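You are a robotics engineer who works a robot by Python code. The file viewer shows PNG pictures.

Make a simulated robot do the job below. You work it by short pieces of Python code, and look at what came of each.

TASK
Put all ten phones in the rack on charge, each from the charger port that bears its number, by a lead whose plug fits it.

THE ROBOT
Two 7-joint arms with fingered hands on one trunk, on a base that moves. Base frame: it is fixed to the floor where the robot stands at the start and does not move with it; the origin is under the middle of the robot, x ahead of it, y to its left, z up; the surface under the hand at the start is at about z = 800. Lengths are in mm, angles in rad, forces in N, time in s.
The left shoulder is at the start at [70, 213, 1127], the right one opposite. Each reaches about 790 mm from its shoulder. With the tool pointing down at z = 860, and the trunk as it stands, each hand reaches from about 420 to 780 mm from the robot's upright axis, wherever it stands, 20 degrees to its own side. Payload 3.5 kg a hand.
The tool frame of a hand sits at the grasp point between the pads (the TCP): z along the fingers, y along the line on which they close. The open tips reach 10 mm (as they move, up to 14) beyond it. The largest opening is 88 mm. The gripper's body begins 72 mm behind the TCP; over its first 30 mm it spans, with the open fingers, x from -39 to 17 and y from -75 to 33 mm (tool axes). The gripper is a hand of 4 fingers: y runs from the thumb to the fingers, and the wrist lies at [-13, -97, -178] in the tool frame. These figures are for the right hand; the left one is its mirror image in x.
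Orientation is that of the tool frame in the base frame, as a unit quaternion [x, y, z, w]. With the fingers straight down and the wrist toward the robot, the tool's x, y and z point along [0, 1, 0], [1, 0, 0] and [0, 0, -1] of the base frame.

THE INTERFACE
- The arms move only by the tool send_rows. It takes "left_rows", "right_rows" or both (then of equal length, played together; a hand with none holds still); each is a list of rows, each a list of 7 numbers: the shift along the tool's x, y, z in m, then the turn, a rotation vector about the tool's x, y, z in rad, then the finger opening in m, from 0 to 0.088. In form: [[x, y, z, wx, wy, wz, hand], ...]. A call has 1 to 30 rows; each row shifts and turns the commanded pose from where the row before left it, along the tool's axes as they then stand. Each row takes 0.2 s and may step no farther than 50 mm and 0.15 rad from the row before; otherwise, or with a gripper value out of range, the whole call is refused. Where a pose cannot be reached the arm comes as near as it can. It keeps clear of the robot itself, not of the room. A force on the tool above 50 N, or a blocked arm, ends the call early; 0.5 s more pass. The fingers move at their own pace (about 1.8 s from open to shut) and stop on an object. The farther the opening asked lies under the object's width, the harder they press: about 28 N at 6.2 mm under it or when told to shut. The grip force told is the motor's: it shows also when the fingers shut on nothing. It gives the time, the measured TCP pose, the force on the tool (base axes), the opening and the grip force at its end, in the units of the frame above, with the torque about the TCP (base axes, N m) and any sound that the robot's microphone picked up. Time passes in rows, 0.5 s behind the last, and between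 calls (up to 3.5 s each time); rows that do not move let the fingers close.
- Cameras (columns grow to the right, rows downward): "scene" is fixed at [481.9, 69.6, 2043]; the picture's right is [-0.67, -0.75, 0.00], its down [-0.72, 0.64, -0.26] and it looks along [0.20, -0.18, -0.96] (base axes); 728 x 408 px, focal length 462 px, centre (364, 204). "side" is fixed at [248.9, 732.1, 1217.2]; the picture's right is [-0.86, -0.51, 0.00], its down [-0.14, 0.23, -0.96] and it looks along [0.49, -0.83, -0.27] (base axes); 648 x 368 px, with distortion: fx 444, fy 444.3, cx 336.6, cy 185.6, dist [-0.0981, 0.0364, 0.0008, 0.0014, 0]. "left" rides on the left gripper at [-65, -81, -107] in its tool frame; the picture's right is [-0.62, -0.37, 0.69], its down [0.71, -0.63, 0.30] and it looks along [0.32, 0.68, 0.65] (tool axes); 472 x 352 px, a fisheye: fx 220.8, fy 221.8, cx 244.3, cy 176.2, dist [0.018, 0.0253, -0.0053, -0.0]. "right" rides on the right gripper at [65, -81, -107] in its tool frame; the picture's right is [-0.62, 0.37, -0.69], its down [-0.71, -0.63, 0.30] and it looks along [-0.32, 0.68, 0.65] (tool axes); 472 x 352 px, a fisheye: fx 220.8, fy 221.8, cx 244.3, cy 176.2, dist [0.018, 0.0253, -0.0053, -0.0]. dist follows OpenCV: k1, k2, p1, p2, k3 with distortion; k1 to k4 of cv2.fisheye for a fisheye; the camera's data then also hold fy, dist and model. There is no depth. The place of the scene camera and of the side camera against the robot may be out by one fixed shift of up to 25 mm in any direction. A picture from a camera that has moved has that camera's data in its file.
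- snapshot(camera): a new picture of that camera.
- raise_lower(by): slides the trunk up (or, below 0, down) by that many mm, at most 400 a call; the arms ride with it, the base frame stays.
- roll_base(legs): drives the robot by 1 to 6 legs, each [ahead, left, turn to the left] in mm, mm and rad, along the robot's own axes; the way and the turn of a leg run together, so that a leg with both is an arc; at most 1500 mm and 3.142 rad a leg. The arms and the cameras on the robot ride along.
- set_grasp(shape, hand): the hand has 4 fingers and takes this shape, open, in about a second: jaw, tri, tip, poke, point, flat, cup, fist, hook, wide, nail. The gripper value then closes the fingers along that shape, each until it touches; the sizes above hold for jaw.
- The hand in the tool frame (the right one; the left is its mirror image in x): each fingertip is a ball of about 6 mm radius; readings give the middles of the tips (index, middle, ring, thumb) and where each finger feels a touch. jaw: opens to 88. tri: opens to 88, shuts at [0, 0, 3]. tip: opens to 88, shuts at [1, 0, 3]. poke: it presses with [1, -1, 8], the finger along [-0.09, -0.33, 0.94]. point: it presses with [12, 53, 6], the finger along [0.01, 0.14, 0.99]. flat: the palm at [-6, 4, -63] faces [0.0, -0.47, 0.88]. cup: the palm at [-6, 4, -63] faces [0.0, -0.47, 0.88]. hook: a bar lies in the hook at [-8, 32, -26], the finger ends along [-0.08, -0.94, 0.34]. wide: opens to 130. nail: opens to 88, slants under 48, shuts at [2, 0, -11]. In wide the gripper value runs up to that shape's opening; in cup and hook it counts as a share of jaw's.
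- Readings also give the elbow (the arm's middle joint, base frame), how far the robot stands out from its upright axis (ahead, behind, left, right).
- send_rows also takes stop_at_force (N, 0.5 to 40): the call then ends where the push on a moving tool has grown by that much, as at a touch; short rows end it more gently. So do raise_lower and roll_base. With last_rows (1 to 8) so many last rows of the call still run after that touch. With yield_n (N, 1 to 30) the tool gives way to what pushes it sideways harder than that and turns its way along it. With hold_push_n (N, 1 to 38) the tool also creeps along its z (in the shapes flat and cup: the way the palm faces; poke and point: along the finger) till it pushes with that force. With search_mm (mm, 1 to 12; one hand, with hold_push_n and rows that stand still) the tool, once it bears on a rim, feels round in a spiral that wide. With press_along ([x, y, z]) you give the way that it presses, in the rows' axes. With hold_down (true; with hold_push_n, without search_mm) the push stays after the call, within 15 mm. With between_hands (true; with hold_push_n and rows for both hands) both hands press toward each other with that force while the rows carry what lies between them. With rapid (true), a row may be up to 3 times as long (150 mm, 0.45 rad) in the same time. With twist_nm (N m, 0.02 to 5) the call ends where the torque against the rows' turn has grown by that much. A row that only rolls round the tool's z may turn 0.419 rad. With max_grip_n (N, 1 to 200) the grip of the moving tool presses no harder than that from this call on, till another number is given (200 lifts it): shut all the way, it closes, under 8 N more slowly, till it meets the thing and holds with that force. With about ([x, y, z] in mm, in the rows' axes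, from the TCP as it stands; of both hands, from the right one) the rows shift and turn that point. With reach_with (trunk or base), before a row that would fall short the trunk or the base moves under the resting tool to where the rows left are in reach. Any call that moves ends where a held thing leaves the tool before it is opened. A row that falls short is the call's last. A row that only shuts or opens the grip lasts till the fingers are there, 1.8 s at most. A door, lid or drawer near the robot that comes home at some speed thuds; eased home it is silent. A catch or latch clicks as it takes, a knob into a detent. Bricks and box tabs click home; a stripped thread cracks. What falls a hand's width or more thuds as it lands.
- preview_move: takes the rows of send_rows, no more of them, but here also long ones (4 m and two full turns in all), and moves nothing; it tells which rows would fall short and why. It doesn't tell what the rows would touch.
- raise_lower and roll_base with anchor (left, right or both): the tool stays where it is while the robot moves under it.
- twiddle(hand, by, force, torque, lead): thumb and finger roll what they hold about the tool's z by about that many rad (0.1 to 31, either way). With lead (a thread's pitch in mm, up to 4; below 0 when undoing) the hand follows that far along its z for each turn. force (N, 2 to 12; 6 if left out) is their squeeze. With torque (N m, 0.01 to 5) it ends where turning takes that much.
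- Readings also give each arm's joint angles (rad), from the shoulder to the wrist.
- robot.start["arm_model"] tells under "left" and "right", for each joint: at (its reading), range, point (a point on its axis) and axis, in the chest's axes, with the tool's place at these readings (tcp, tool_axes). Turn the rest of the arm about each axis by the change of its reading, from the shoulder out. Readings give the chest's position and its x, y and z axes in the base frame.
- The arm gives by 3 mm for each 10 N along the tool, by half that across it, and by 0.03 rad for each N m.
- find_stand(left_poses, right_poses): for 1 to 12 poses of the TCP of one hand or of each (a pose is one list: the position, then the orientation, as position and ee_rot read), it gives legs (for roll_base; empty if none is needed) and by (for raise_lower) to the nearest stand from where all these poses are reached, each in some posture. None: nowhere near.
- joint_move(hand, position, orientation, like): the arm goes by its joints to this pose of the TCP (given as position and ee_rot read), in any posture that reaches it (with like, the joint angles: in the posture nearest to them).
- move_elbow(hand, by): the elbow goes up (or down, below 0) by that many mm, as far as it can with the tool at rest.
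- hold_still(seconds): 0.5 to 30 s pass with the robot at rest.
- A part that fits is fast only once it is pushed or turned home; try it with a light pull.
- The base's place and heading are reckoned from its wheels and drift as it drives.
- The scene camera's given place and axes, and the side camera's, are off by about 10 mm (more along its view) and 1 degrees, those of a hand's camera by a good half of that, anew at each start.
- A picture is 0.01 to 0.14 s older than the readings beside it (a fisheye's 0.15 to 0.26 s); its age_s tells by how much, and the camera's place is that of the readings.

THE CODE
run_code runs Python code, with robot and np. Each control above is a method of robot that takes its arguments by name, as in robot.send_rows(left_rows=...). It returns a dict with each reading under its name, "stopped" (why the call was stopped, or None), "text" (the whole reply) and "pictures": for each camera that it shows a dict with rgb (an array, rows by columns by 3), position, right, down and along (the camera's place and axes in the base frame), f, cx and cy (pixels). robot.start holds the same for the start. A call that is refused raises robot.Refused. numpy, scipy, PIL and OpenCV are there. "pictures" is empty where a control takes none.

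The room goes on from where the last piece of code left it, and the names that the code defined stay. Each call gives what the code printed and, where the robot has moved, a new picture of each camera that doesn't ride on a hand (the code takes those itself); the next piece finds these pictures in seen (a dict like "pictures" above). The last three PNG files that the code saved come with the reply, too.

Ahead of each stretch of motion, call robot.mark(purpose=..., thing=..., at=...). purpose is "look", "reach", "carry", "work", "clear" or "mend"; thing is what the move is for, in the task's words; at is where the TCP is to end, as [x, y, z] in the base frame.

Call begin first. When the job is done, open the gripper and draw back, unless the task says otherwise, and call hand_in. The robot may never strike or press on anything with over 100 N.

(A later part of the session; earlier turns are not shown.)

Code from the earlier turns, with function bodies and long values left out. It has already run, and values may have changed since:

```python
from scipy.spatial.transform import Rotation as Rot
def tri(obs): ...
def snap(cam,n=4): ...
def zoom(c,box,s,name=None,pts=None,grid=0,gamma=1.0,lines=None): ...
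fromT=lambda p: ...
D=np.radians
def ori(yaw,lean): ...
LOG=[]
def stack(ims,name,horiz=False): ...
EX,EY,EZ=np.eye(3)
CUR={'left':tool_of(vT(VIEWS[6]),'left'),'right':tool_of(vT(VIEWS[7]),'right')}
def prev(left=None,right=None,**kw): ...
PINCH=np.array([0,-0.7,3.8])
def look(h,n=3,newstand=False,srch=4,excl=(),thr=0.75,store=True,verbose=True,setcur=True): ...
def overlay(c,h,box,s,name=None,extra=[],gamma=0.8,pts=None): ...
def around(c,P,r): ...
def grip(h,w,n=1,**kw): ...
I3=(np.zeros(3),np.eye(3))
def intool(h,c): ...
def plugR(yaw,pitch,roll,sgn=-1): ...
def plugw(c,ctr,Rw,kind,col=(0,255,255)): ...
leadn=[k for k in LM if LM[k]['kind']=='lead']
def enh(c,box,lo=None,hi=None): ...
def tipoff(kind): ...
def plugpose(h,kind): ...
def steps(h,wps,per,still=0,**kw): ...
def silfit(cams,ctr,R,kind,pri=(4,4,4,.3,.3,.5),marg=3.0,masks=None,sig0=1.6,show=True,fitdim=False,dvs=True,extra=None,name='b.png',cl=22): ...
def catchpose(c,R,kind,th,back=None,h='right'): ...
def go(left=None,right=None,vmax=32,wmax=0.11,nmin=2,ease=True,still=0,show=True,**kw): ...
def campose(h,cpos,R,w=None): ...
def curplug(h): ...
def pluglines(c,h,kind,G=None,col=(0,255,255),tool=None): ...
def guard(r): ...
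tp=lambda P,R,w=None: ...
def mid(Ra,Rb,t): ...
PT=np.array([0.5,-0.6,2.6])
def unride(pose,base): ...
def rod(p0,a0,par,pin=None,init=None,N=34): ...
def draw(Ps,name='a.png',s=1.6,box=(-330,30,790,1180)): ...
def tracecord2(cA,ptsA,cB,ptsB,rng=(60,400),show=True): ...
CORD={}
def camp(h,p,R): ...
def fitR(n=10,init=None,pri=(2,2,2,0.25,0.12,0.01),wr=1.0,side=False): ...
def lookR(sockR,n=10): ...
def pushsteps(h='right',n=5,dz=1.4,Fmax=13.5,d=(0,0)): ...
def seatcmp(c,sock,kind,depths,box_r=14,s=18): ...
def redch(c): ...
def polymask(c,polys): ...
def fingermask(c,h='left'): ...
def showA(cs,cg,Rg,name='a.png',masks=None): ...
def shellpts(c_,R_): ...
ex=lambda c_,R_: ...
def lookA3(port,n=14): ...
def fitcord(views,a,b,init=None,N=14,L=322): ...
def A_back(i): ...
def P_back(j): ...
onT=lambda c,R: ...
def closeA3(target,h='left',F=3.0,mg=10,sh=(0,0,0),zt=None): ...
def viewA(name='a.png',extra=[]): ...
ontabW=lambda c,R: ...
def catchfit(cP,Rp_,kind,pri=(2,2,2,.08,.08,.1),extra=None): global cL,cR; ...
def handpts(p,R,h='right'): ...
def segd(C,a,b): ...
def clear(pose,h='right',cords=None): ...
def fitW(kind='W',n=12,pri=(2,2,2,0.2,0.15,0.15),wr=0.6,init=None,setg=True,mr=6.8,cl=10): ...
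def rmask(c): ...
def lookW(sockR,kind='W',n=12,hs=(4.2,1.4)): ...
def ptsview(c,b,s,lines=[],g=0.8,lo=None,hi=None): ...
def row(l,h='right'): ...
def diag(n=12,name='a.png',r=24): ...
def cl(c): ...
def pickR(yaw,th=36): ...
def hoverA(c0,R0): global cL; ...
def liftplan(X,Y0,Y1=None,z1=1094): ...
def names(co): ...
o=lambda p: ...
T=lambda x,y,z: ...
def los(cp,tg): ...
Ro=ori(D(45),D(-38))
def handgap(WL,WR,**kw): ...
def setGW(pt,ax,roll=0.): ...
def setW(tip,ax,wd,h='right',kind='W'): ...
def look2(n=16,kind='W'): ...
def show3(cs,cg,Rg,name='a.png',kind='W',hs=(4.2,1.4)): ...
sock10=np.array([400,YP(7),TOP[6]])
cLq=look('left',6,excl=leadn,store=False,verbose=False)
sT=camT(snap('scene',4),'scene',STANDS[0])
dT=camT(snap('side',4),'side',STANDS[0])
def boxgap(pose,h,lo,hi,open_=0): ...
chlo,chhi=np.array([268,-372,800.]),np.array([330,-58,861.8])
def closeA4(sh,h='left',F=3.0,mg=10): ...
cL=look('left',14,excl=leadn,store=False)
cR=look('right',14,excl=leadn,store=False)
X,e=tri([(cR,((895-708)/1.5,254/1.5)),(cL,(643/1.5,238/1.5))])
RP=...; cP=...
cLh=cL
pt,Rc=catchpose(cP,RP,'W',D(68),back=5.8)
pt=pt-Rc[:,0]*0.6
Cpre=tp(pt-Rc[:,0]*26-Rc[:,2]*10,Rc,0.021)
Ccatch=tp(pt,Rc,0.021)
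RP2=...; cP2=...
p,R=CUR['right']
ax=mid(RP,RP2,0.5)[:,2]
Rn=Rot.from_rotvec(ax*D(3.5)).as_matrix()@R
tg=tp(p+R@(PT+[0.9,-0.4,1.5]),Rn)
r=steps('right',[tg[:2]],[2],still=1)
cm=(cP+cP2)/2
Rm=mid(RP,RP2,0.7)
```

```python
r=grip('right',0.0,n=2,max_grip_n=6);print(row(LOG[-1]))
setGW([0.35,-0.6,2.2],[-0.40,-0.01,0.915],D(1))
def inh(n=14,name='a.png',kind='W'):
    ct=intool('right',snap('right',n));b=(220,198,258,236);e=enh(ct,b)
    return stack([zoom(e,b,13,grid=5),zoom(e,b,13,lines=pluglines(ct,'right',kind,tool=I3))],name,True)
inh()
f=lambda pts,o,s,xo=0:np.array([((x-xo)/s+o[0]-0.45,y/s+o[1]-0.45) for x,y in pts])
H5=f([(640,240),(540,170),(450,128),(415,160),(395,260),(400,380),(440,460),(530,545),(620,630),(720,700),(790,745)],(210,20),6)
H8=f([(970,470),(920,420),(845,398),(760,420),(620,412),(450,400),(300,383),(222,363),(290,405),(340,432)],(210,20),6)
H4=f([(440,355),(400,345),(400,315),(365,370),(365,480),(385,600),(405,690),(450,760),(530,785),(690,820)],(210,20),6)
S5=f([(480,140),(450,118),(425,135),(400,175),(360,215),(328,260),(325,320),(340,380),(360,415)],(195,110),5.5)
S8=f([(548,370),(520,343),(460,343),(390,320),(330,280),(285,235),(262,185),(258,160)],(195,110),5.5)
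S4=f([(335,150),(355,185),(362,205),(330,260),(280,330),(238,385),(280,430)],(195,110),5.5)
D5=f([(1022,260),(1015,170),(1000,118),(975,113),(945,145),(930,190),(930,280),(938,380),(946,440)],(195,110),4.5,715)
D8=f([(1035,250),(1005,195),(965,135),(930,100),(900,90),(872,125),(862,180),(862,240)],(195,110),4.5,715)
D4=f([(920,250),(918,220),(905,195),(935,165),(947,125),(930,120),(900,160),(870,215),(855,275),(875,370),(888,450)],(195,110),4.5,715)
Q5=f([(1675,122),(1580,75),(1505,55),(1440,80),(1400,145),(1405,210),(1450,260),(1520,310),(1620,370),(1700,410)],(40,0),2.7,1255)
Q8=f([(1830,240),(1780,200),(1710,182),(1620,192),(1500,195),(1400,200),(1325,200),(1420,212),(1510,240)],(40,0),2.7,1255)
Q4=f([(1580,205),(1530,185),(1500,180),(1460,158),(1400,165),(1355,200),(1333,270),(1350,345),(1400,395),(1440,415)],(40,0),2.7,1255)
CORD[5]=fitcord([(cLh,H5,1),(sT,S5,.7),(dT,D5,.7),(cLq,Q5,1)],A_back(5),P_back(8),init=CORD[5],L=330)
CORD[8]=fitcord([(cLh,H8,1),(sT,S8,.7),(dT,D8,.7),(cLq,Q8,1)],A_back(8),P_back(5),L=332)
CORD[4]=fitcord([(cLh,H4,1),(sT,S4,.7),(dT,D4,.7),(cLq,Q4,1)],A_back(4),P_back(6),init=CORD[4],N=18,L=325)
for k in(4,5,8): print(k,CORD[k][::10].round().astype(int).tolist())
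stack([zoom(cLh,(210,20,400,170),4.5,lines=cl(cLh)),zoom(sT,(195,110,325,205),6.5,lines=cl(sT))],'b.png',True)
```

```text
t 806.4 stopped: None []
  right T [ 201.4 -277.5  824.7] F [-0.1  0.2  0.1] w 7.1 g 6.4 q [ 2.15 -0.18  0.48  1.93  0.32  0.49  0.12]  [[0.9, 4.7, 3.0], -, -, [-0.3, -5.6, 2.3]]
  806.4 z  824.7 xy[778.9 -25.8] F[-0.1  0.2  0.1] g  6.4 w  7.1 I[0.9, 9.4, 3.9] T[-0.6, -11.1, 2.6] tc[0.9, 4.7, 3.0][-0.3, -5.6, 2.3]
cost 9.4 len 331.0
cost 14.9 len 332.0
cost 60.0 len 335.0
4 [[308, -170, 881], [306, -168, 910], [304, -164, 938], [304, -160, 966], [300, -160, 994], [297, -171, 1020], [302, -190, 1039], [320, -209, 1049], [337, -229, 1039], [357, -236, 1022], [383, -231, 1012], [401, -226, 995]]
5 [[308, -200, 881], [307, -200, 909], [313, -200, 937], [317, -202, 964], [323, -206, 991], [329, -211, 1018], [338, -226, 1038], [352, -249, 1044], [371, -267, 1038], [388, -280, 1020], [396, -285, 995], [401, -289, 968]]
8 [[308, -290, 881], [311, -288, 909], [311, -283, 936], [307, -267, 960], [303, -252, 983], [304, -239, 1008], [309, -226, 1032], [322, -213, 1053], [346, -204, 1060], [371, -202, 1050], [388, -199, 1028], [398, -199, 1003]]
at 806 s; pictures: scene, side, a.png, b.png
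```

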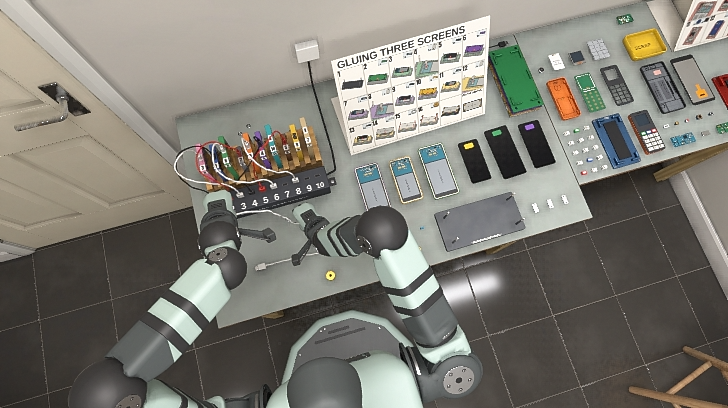

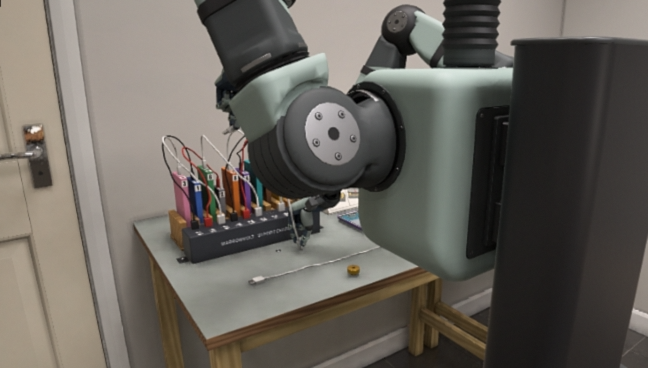

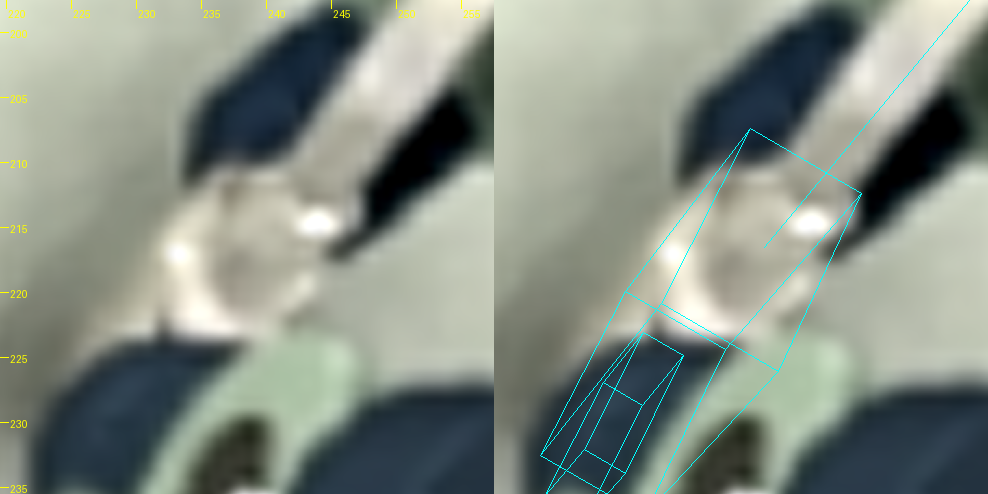

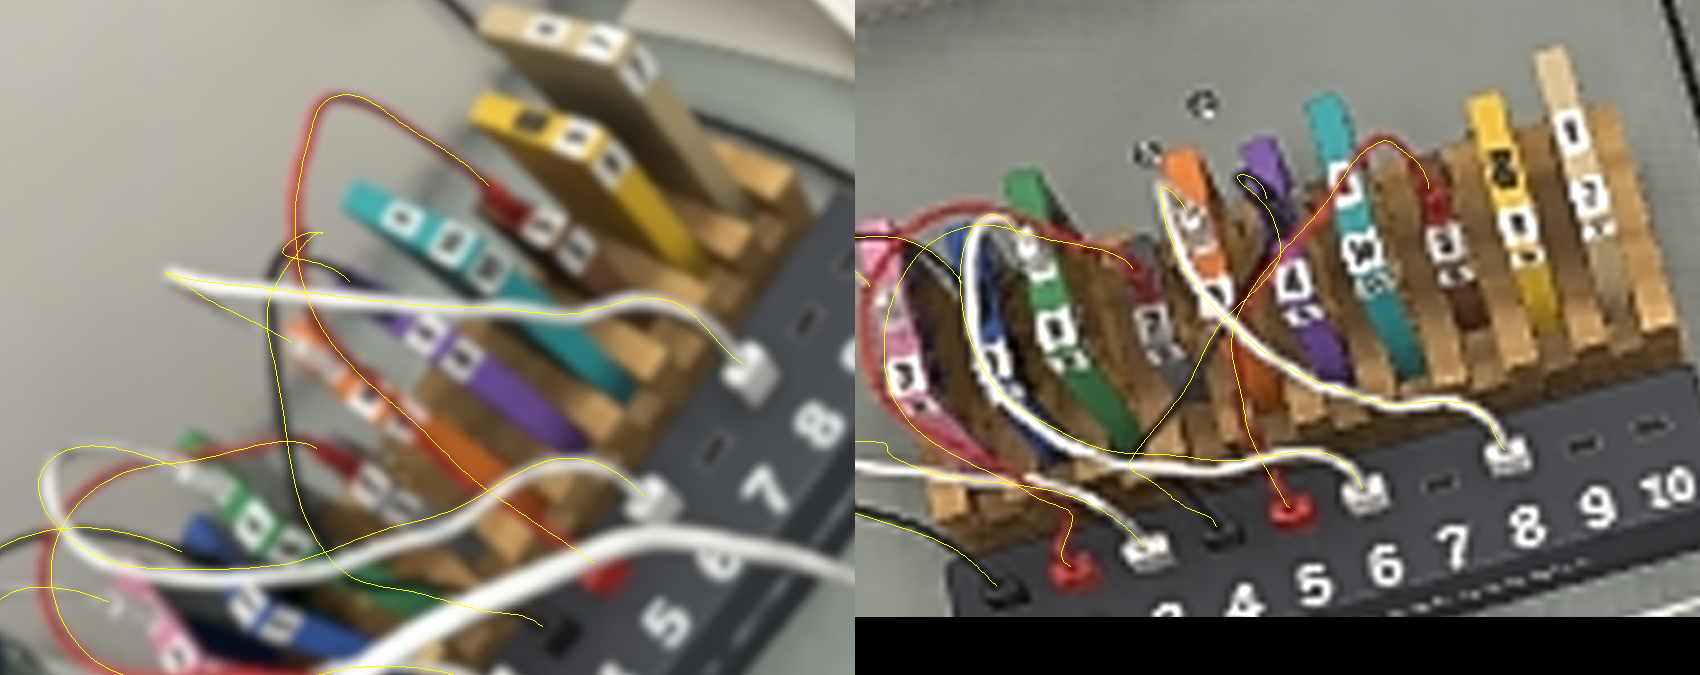

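```python
setGW([0.5,-1.1,2.8],[-0.40,-0.01,0.915],D(2))
sockR=sock10
(pl,Rl),(pr,Rr)=CUR['left'],CUR['right']
Ls=campose('left',[184,-258,1104],Ro);Rh=T(322,-290,1056)
WL=[(pl+[3,8,-5],mid(Rl,Ro,0.1)),(0.7*pl+0.3*Ls[0]+[-10,35,10],mid(Rl,Ro,0.45)),(0.35*pl+0.65*Ls[0]+[-10,25,8],mid(Rl,Ro,0.85)),(Ls[0]+[0,8,0],Ro),(Ls[0]+[4,0,4],Ro),(Ls[0]+[8,0,8],Ro),(Ls[0]+[6,0,-10],Ro)]
WR=[(pr+[2,-1,30],mid(Rr,Rh[1],0.1)),(np.array([222,-305,925.]),mid(Rr,Rh[1],0.45)),(np.array([264,-318,1025.]),mid(Rr,Rh[1],0.85)),Rh,T(385,-268,1060),T(430,-251,1048),T(435,-248,1012)]
print([np.linalg.norm(a[0]-b[0]).round() for a,b in zip(WL,WR)])
for a,b in zip(WL,WR): print(a[0].round(),b[0].round(),clear(a,'left'),clear(b,'right'),boxgap(b,'right',chlo,chhi))
r=prev(left=WL,right=WR,vmax=26,wmax=0.09);print(handgap(WL,WR,vmax=26,wmax=0.09))
for t in[(432,-248,988),(415,-249,979),(402,-251,977),(400,-259.5,975),(400,-260,961)]: print(t,clear(T(*t),'right'))
for cp in[(182,-245,1045),(182,-262,1045),(182,-280,1045),(215,-370,1040),(230,-390,1036)]:
    P=campose('left',cp,Ro);print(cp,los(cp,sockR+[0,0,4]),(P[0]+P[1]@PINCH).round(),clear(P,'left'))
Ld=campose('left',[222,-385,1040],ori(D(48),D(-38)))
r=prev(left=[Ls,Ld],right=[Rh,T(400,-260,970)]);print(handgap([Ls,Ld],[Rh,T(400,-260,970)])[-3:])
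```

```text
[np.float64(278.0), np.float64(232.0), np.float64(163.0), np.float64(151.0), np.float64(173.0), np.float64(194.0), np.float64(192.0)]
[ 196. -134. 1091.] [ 205. -278.  854.] {} {} (np.float64(37.1), 4)
[ 201. -127. 1072.] [ 222. -305.  925.] {} {} (np.float64(63.7), 3)
[ 223. -160. 1029.] [ 264. -318. 1025.] {} {} (np.float64(154.2), 3)
[ 254. -201.  980.] [ 323. -292. 1080.] {} {} (np.float64(208.8), 0)
[ 258. -209.  984.] [ 386. -270. 1084.] {} {} (np.float64(217.4), 0)
[ 262. -209.  988.] [ 431. -253. 1072.] {} {} (np.float64(219.5), 0)
[ 260. -209.  970.] [ 436. -250. 1036.] {} {} (np.float64(189.4), 0)
22 ['every row is in reach']
[177, 171, 158, 145, 137, 133, 124, 109, 92, 74, 58, 47, 41, 39, 52, 70, 82, 98, 114, 129, 134, 133, 132]
(432, -248, 988) {5: (13, 2, [380, -274, 1030])}
(415, -249, 979) {5: (-6, 2, [377, -271, 1034])}
(402, -251, 977) {4: (14, 1, [375, -234, 1014]), 5: (-10, 2, [373, -268, 1036])}
(400, -259.5, 975) {5: (-2, 2, [375, -270, 1035])}
(400, -260, 961) {5: (3, 2, [382, -275, 1029])}
(182, -245, 1045) {8: 10} [ 253. -198.  918.] {}
(182, -262, 1045) {8: 16} [ 253. -215.  918.] {}
(182, -280, 1045) {8: 23} [ 253. -233.  918.] {}
(215, -370, 1040) {5: 22} [ 286. -323.  913.] {8: (14, 4, [311, -285, 931])}
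(230, -390, 1036) {5: 21} [ 301. -343.  909.] {8: (12, 8, [311, -283, 936])}
17 ['every row is in reach']
[83, 82, 84]
at 806 s; pictures: scene, side
```

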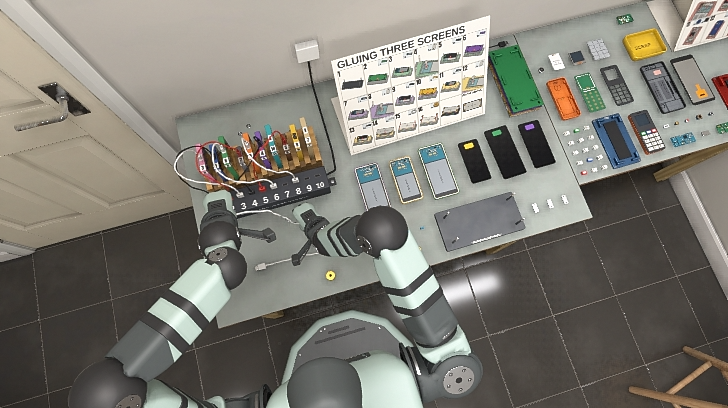

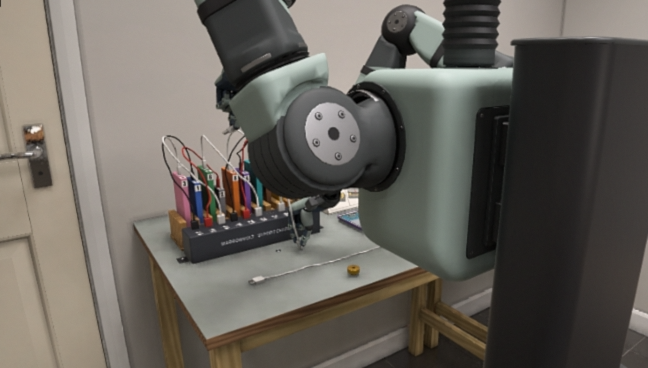

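```python
robot.mark(purpose='carry',thing='small white plug to phone 10',at=fromT(WR[-1][0]).tolist())
r=guard(go(left=WL,right=WR,vmax=26,wmax=0.09,still=2))
cL=look('left',16,excl=leadn,store=False);cR=look('right',8,excl=leadn,store=False)
stack([zoom(cL,(0,0,472,352),1.6,lines=cl(cL)),zoom(cR,(0,0,472,352),1.6,lines=cl(cR))],'b.png',True)
print(row(LOG[-1]))
cg,Rg=curplug('right');b=around(cL,cg+[0,0,-4],17);e=enh(cL,b)
stack([zoom(e,b,14,grid=5,gamma=1.3),overlay(e,'right',b,14,extra=plugw(cL,cg,Rg,'W')),inh(name=None)],'a.png',True)
```

```text
t 812.1 stopped: None []
  left T [ 259.6 -211.3  970.2] F [ 0.3 -0.3 -0. ] w 10.7 g 6.9 q [2.33 0.12 0.78 2.04 0.95 0.44 1.24]  [[-1.8, 5.4, 2.7], -, -, [0.2, -9.4, 3.4]]
  right T [ 435.4 -246.3 1037.1] F [ 0.1 -0.1 -0.3] w 6.0 g 6.4 q [ 1.99 -0.2   0.45  0.61  0.23 -0.61  0.19]  [[0.6, 5.3, 3.5], -, -, [0.6, -5.6, 2.7]]
left n 18 inl 16 med 0.32 dv [ 0.06 -1.06 -0.32] [-0.67  2.39 -1.11] sd [0.38 0.4  0.32]
  pinch at [ 261.74 -213.    966.04] was [ 261.3  -211.06  967.24] dR [ 3.58 -0.51 -4.12]
right n 2 inl 0 med 1.46 dv [ 0.17 -1.49 -0.67] [ 0.   -0.9   0.73] sd [0.56 0.6  0.73]
  pinch at [ 436.02 -246.78 1032.37] was [ 435.41 -248.07 1032.54] dR [ 0.68  0.02 -1.85]
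  812.1 z 1037.1 xy[1001.1 -105.7] F[ 0.1 -0.1 -0.3] g  6.4 w  6.0 I[0.9, 9.4, 3.9] T[1.5, -10.9, 1.4] tc[0.6, 5.3, 3.5][0.6, -5.6, 2.7]
at 812 s; pictures: scene, side, b.png, a.png
```

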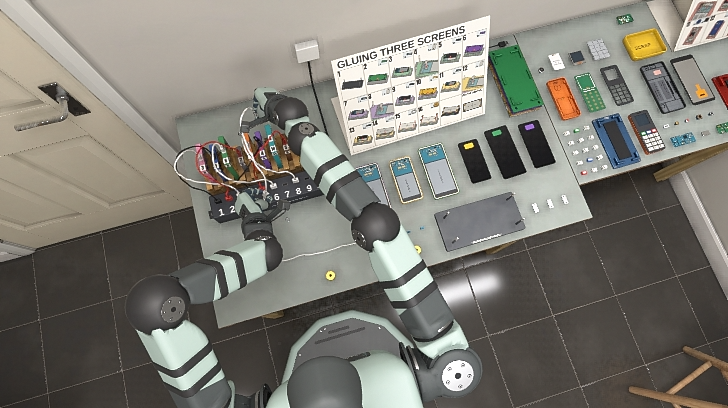

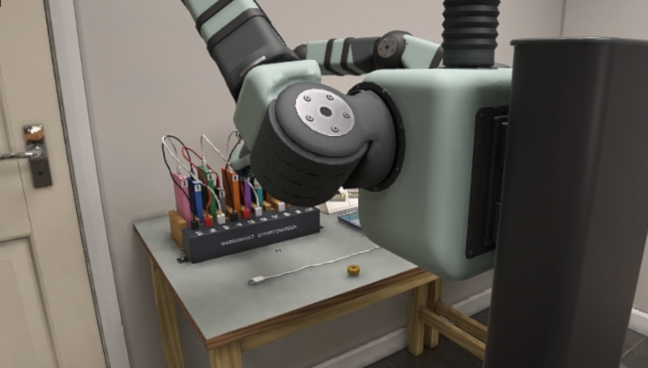

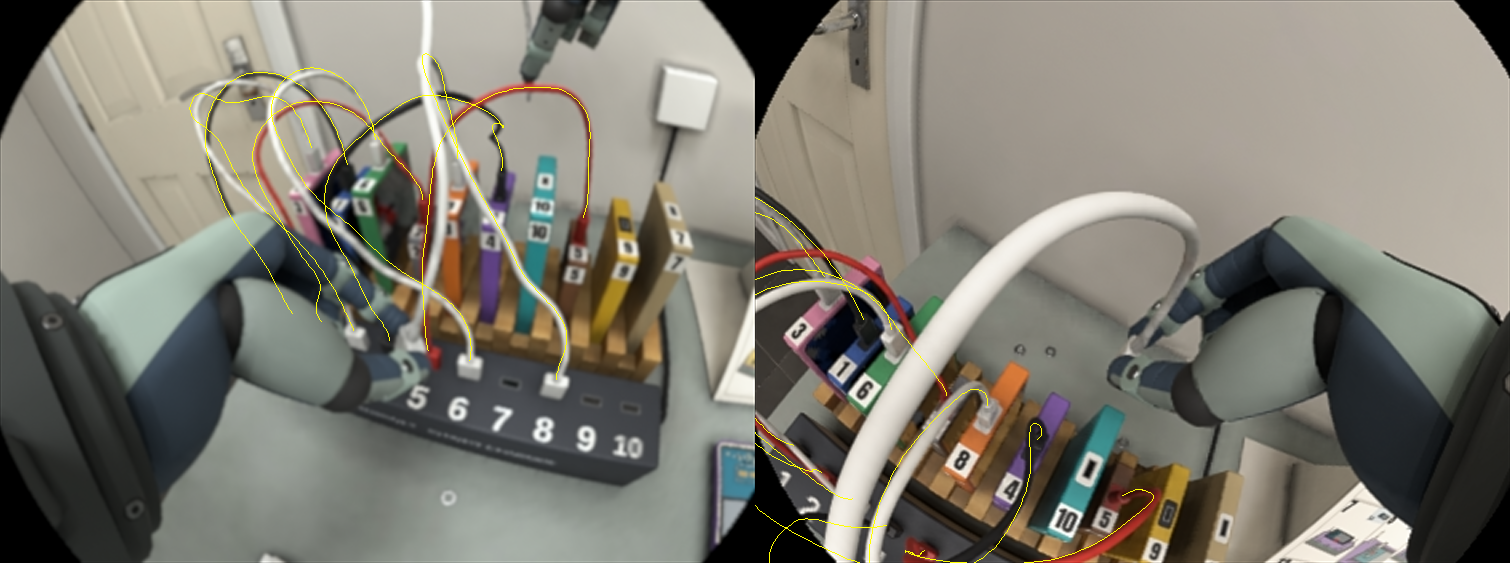

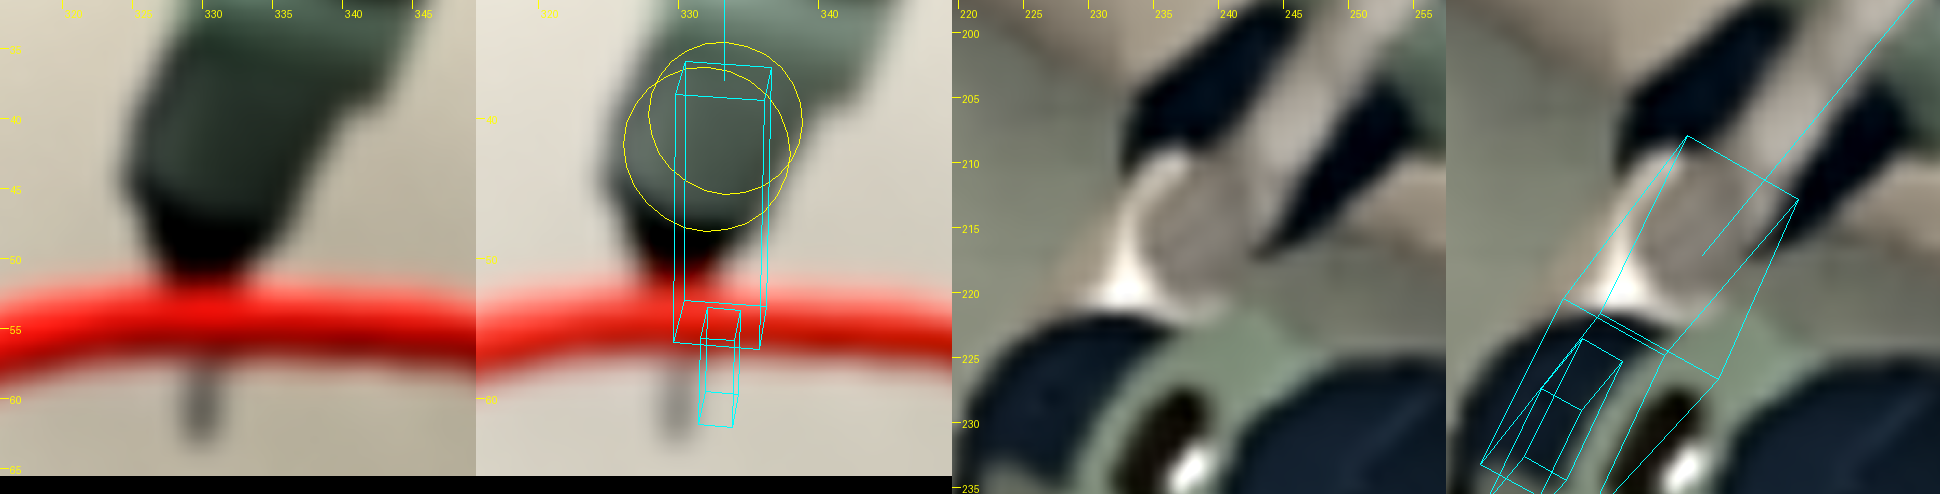

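```python
setGW([1.2,-0.6,2.9],[-0.39,-0.01,0.92],D(2))
p,R=CUR['right'];CUR['right']=(p+[0,1.0,0],R)
Lo=campose('left',[184,-266,1046],Ro)
WR=[T(432,-249,990),T(418,-250,979),T(404,-253,976.5),T(400.2,-259.3,974)]
robot.mark(purpose='carry',thing='small white plug to phone 10',at=fromT(WR[-1][0]).tolist())
r=guard(go(right=WR,left=[Lo],vmax=9,still=2,stop_at_force=5))
print(row(LOG[-1]))
c1,c2=lookW(sockR,n=16)
stack([zoom(c1,(0,0,472,352),1.6),zoom(c2,(0,0,472,352),1.6)],'b.png',True)
```

```text
t 816.0 stopped: None []
  left T [ 254.5 -215.9  923.9] F [-0.1 -0.1 -0.4] w 10.7 g 7.0 q [2.21 0.06 0.74 2.03 0.95 0.55 1.32]  [[-0.6, 6.4, 2.5], -, -, [-0.3, -10.4, 3.4]]
  right T [ 399.4 -261.9  999.2] F [-0.  -0.1  0.1] w 5.1 g 6.7 q [ 2.12 -0.08  0.5   1.05  0.22 -0.34  0.2 ]  [[1.3, 5.2, 4.8], -, -, [0.3, -6.2, 2.9]]
  816.0 z  999.2 xy[ 961.9 -103. ] F[-0.  -0.1  0.1] g  6.7 w  5.1 I[0.9, 9.4, 3.9] T[0.1, -11.2, 3.0] tc[1.3, 5.2, 4.8][0.3, -6.2, 2.9]
tip-sock [-0.83 -0.91  5.21] axis [-0. -0. -1.] tips [0.9, 9.4, 3.9] [0.1, -11.2, 3.0] F [-0.03 -0.08  0.09] nlm 16 6
at 816 s; pictures: scene, side, a.png, b.png
```

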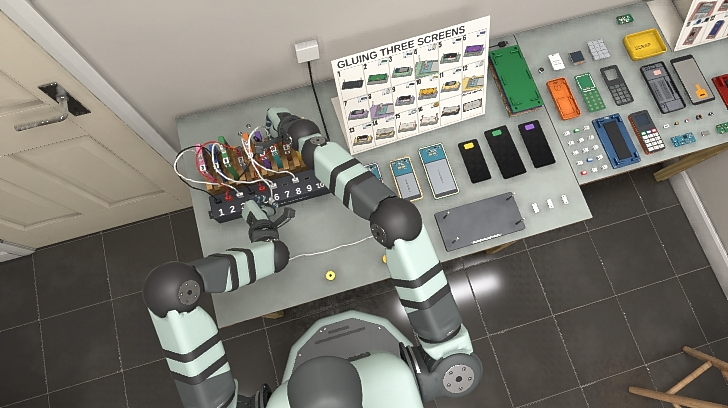

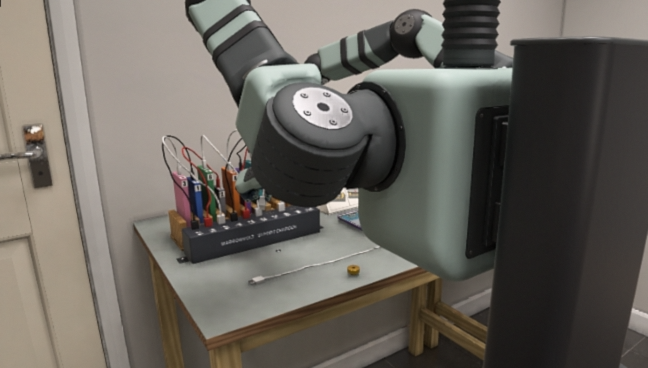

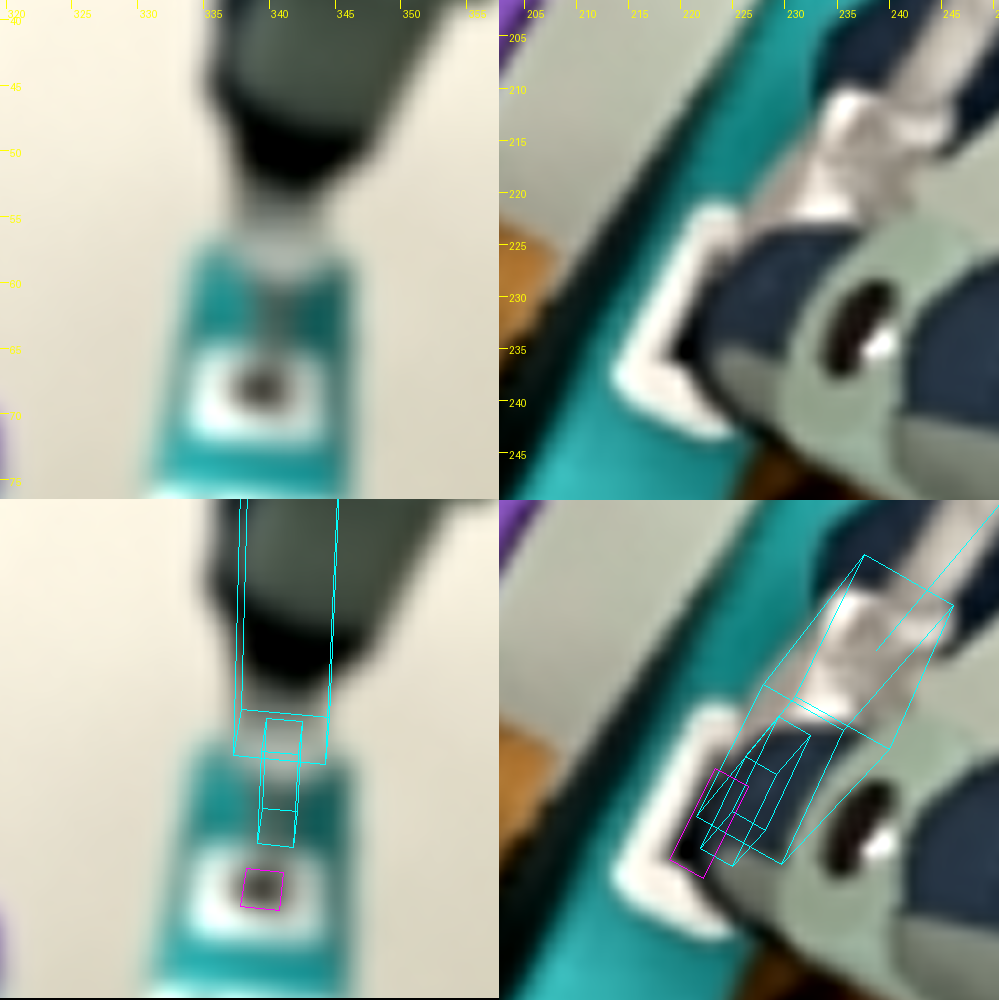

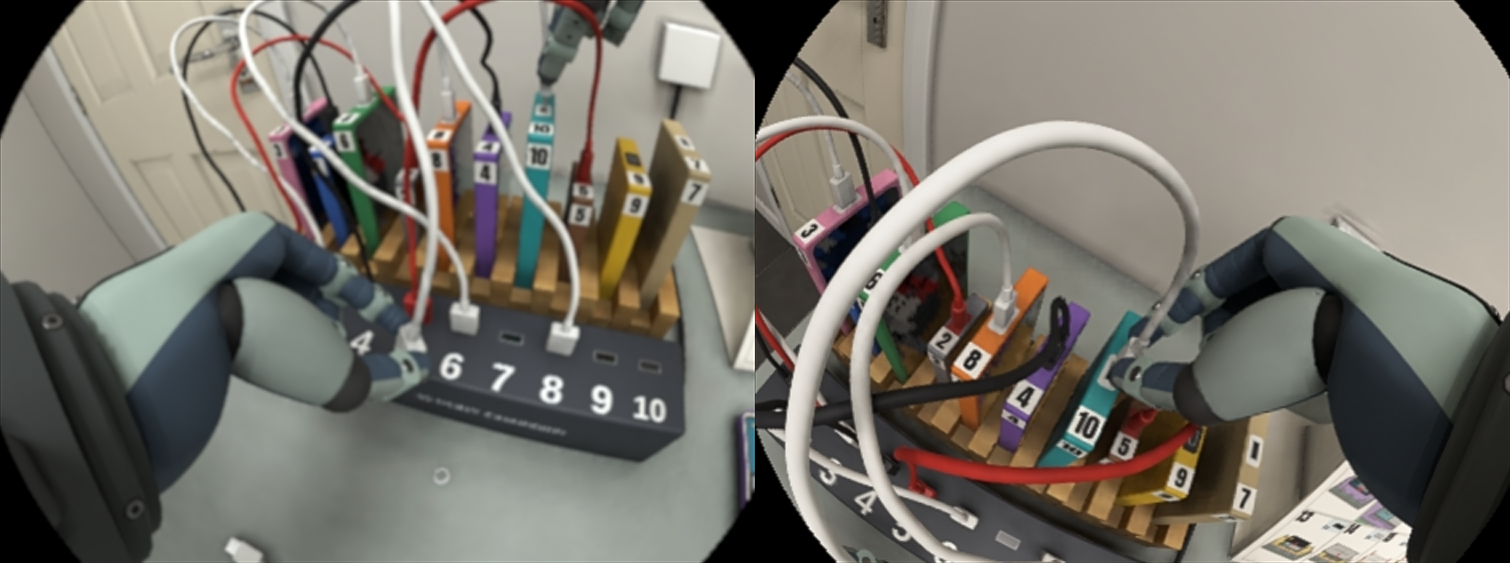

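```python
c1front,c2front=c1,c2
La=campose('left',[182,-335,1044],ori(D(46),D(-38)));Ld=campose('left',[220,-388,1040],ori(D(48),D(-38)))
for P in(La,((La[0]+Ld[0])/2,La[1]),Ld): print((P[0]+P[1]@PINCH).round(),clear(P,'left'))
robot.mark(purpose='look',thing='small white plug at the socket of phone 10',at=fromT(Ld[0]).tolist())
r=guard(go(left=[La,Ld],vmax=26,still=2))
c1=look('left',18,excl=leadn,store=False);c2=look('right',16,excl=leadn,store=False,verbose=False)
t,Rw=plugpose('right','W');setW(t+[-0.5,0,-1.3],[0,0,-1],EX)
cg,Rg=curplug('right');print(plugpose('right','W')[0]-sockR,row(LOG[-1]));show3([c1,c1front,c2],cg,Rg)
zoom(c1,(0,0,472,352),1.6,'b.png')
```

```text
[ 252. -287.  917.] {}
[ 271. -312.  915.] {}
[ 289. -337.  913.] {}
t 818.4 stopped: None []
  left T [ 288.9 -334.3  918.1] F [-0.1 -0.1  0.1] w 10.7 g 6.5 q [ 2.05 -0.27  0.88  1.53  1.1   0.35  1.32]  [[-1.3, 6.1, 2.6], -, -, [-0.2, -9.6, 3.2]]
left n 11 inl 9 med 0.21 dv [ 0.33 -2.65  0.14] [ 3.93  1.15 -2.58] sd [0.35 0.34 0.32]
  pinch at [ 289.78 -338.38  913.6 ] was [ 288.74 -337.39  913.24] dR [-2.59 -1.68  0.79]
[-0.69 -1.08  3.85]   818.4 z  999.2 xy[ 961.6 -103.5] F[-0.1  0.1  0. ] g  5.9 w  5.1 I[0.9, 9.4, 3.9] T[0.1, -11.2, 3.0] tc[1.7, 4.8, 4.0][0.1, -6.2, 2.8]
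at 818 s; pictures: scene, side, a.png, b.png
```

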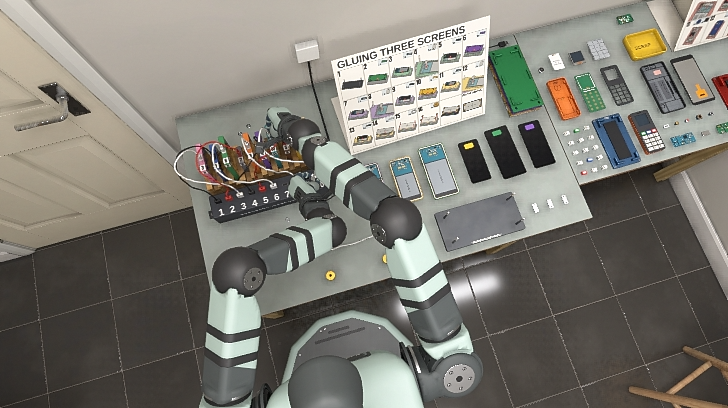

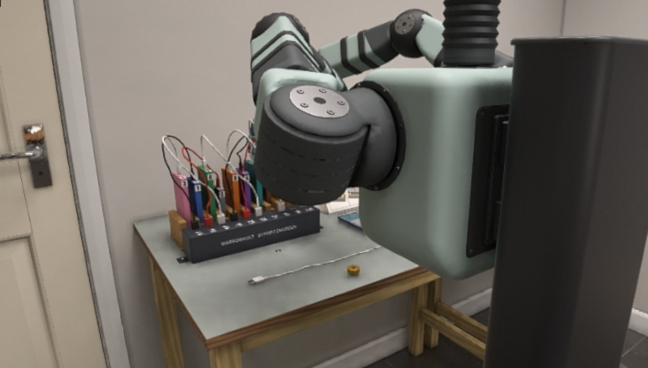

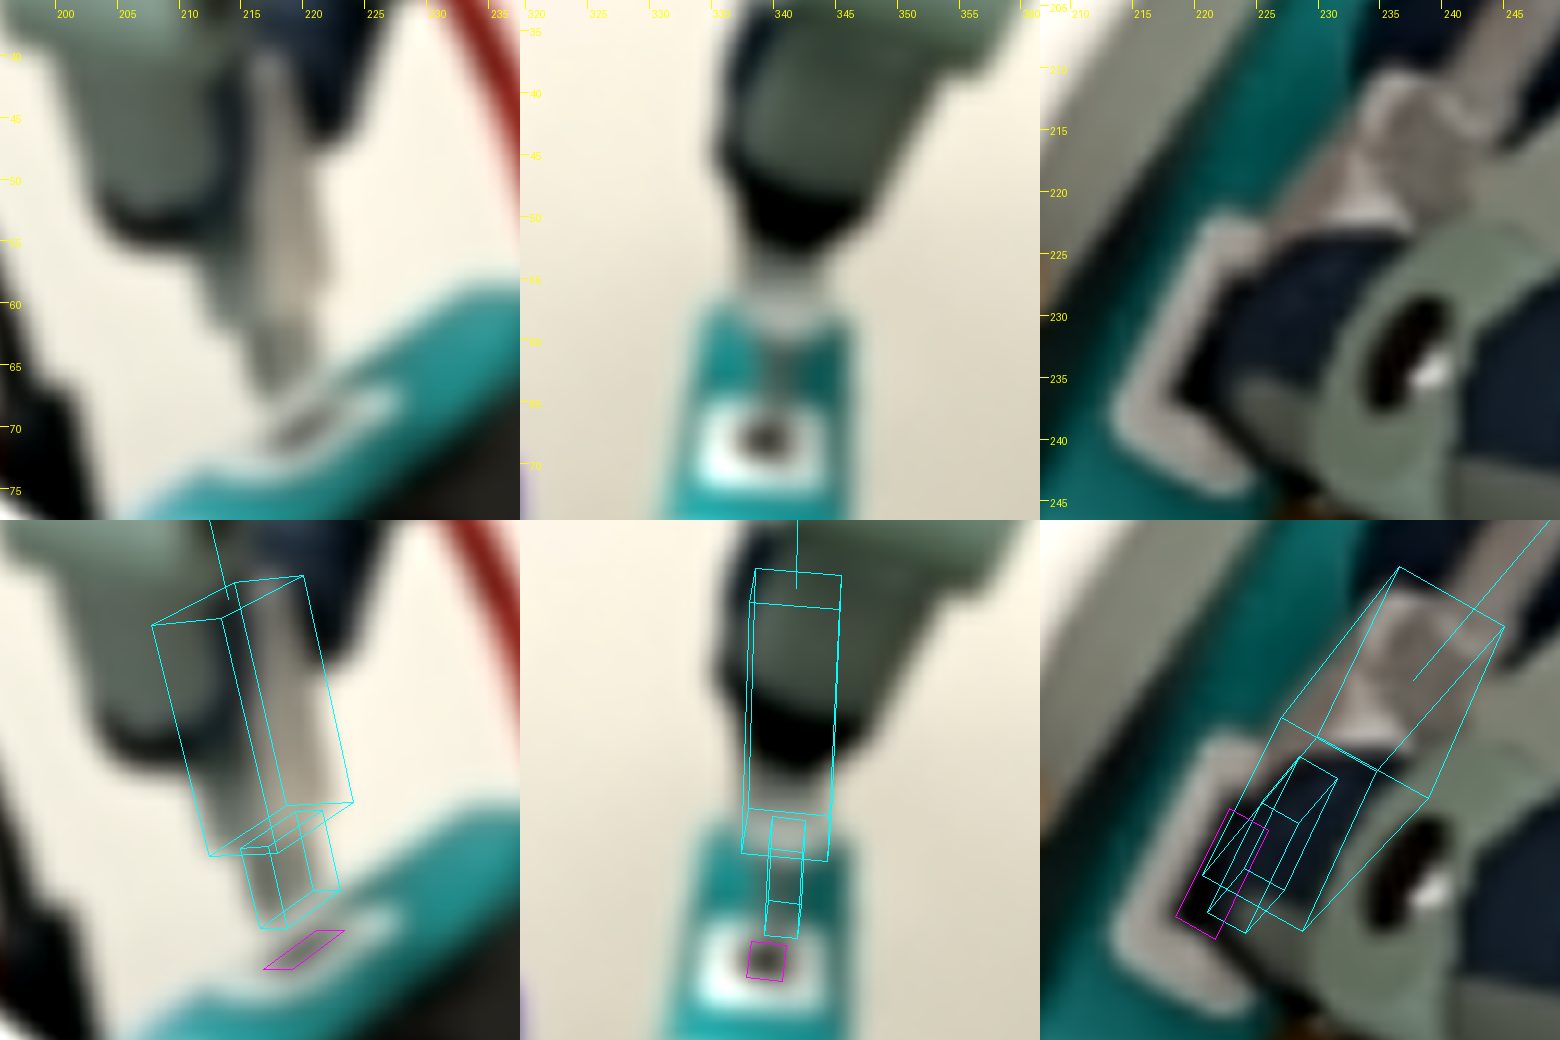

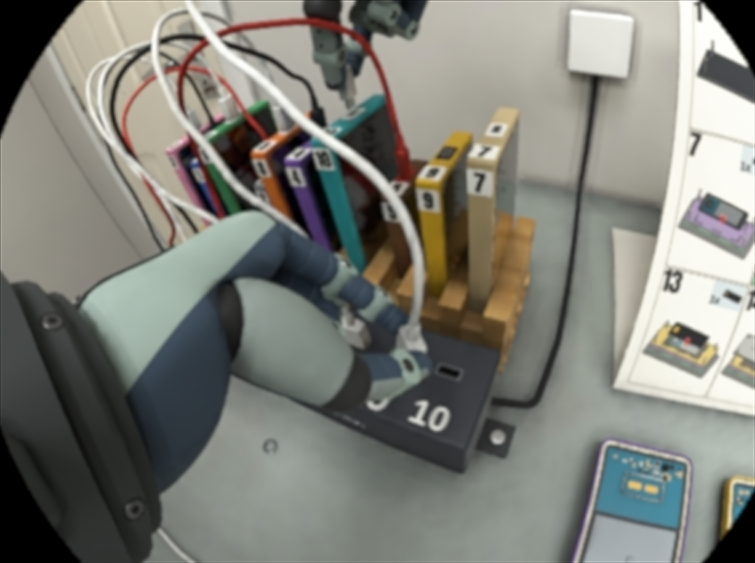

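```python
setW(sockR+[-1.25,-1.0,3.8],[0,0,-1],[1,0.03,0])
tgt=T(sockR[0]+0.1,sockR[1]+0.15,sockR[2]+1.3)
robot.mark(purpose='work',thing='small white plug into phone 10',at=fromT(tgt[0]+[0,0,-8.3]).tolist())
r=guard(steps('right',[tgt],[2],still=2))
c1,c2=look2()
```

```text
t 819.4 stopped None [] cmd [ 1.28  1.1  -2.5 ] read [ 3.34  1.39 -2.6 ] F [ 0.14 -0.21 -0.1 ] g 6.0 right_touch: [[0.9, 5.5, 3.4], -, -, [0.6, -6.5, 3.2]]
tip-sock [ 0.35 -0.28  0.97] axis [ 0.  0. -1.] nlm 8 7   819.4 z  996.6 xy[ 965.2 -103.8] F[ 0.1 -0.2 -0.1] g  6.0 w  5.1 I[0.9, 9.4, 3.9] T[0.1, -11.2, 3.0] tc[0.9, 5.5, 3.4][0.6, -6.5, 3.2]
at 819 s; pictures: scene, side, a.png
```

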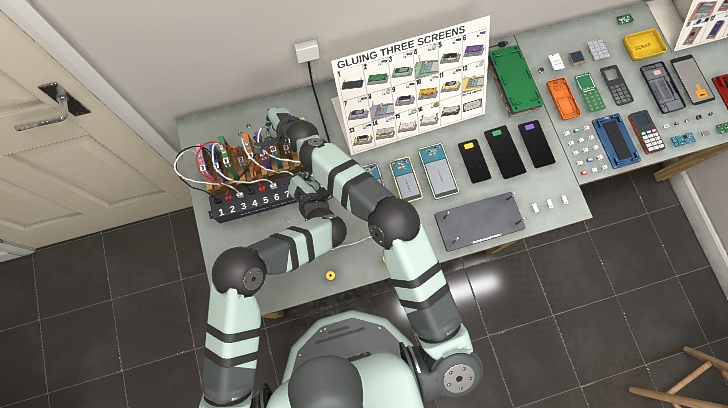

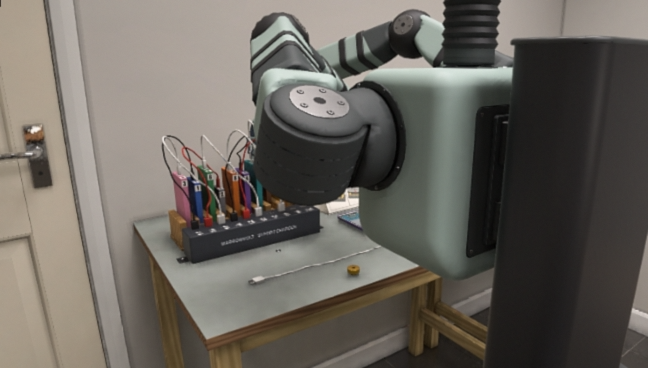

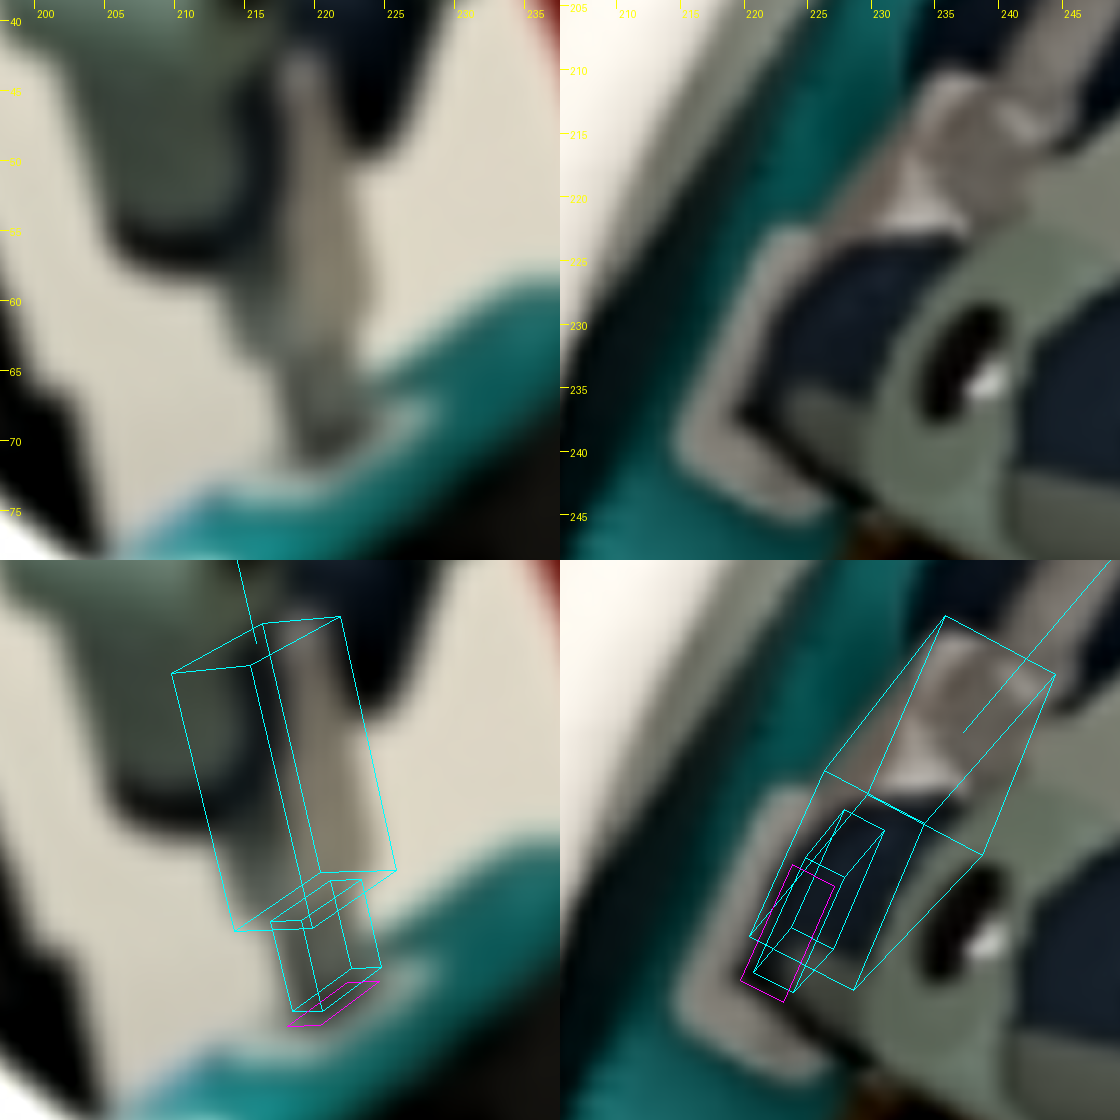

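```python
p,R=CUR['right']
r=guard(steps('right',[(p+[0.0,0.3,-6.5],R)],[6],still=2,stop_at_force=3))
c1,c2=look2()
```

```text
t 821.3 stopped stopped in row 7 (right hand): the force [] cmd [ 0.   0.3 -6.5] read [-1.15 -0.82 -3.3 ] F [-0.22 -0.23  2.3 ] g 6.2 right_touch: [[0.7, 5.1, 3.8], -, -, [-0.2, -6.4, 2.6]]
tip-sock [ 1.01 -0.76 -2.32] axis [ 0.  0. -1.] nlm 8 7   821.3 z  993.3 xy[ 963.8 -104. ] F[-0.2 -0.2  2.3] g  6.2 w  5.1 I[0.9, 9.4, 3.9] T[0.1, -11.2, 3.0] tc[0.7, 5.1, 3.8][-0.2, -6.4, 2.6]
at 821 s; pictures: scene, side, a.png
```

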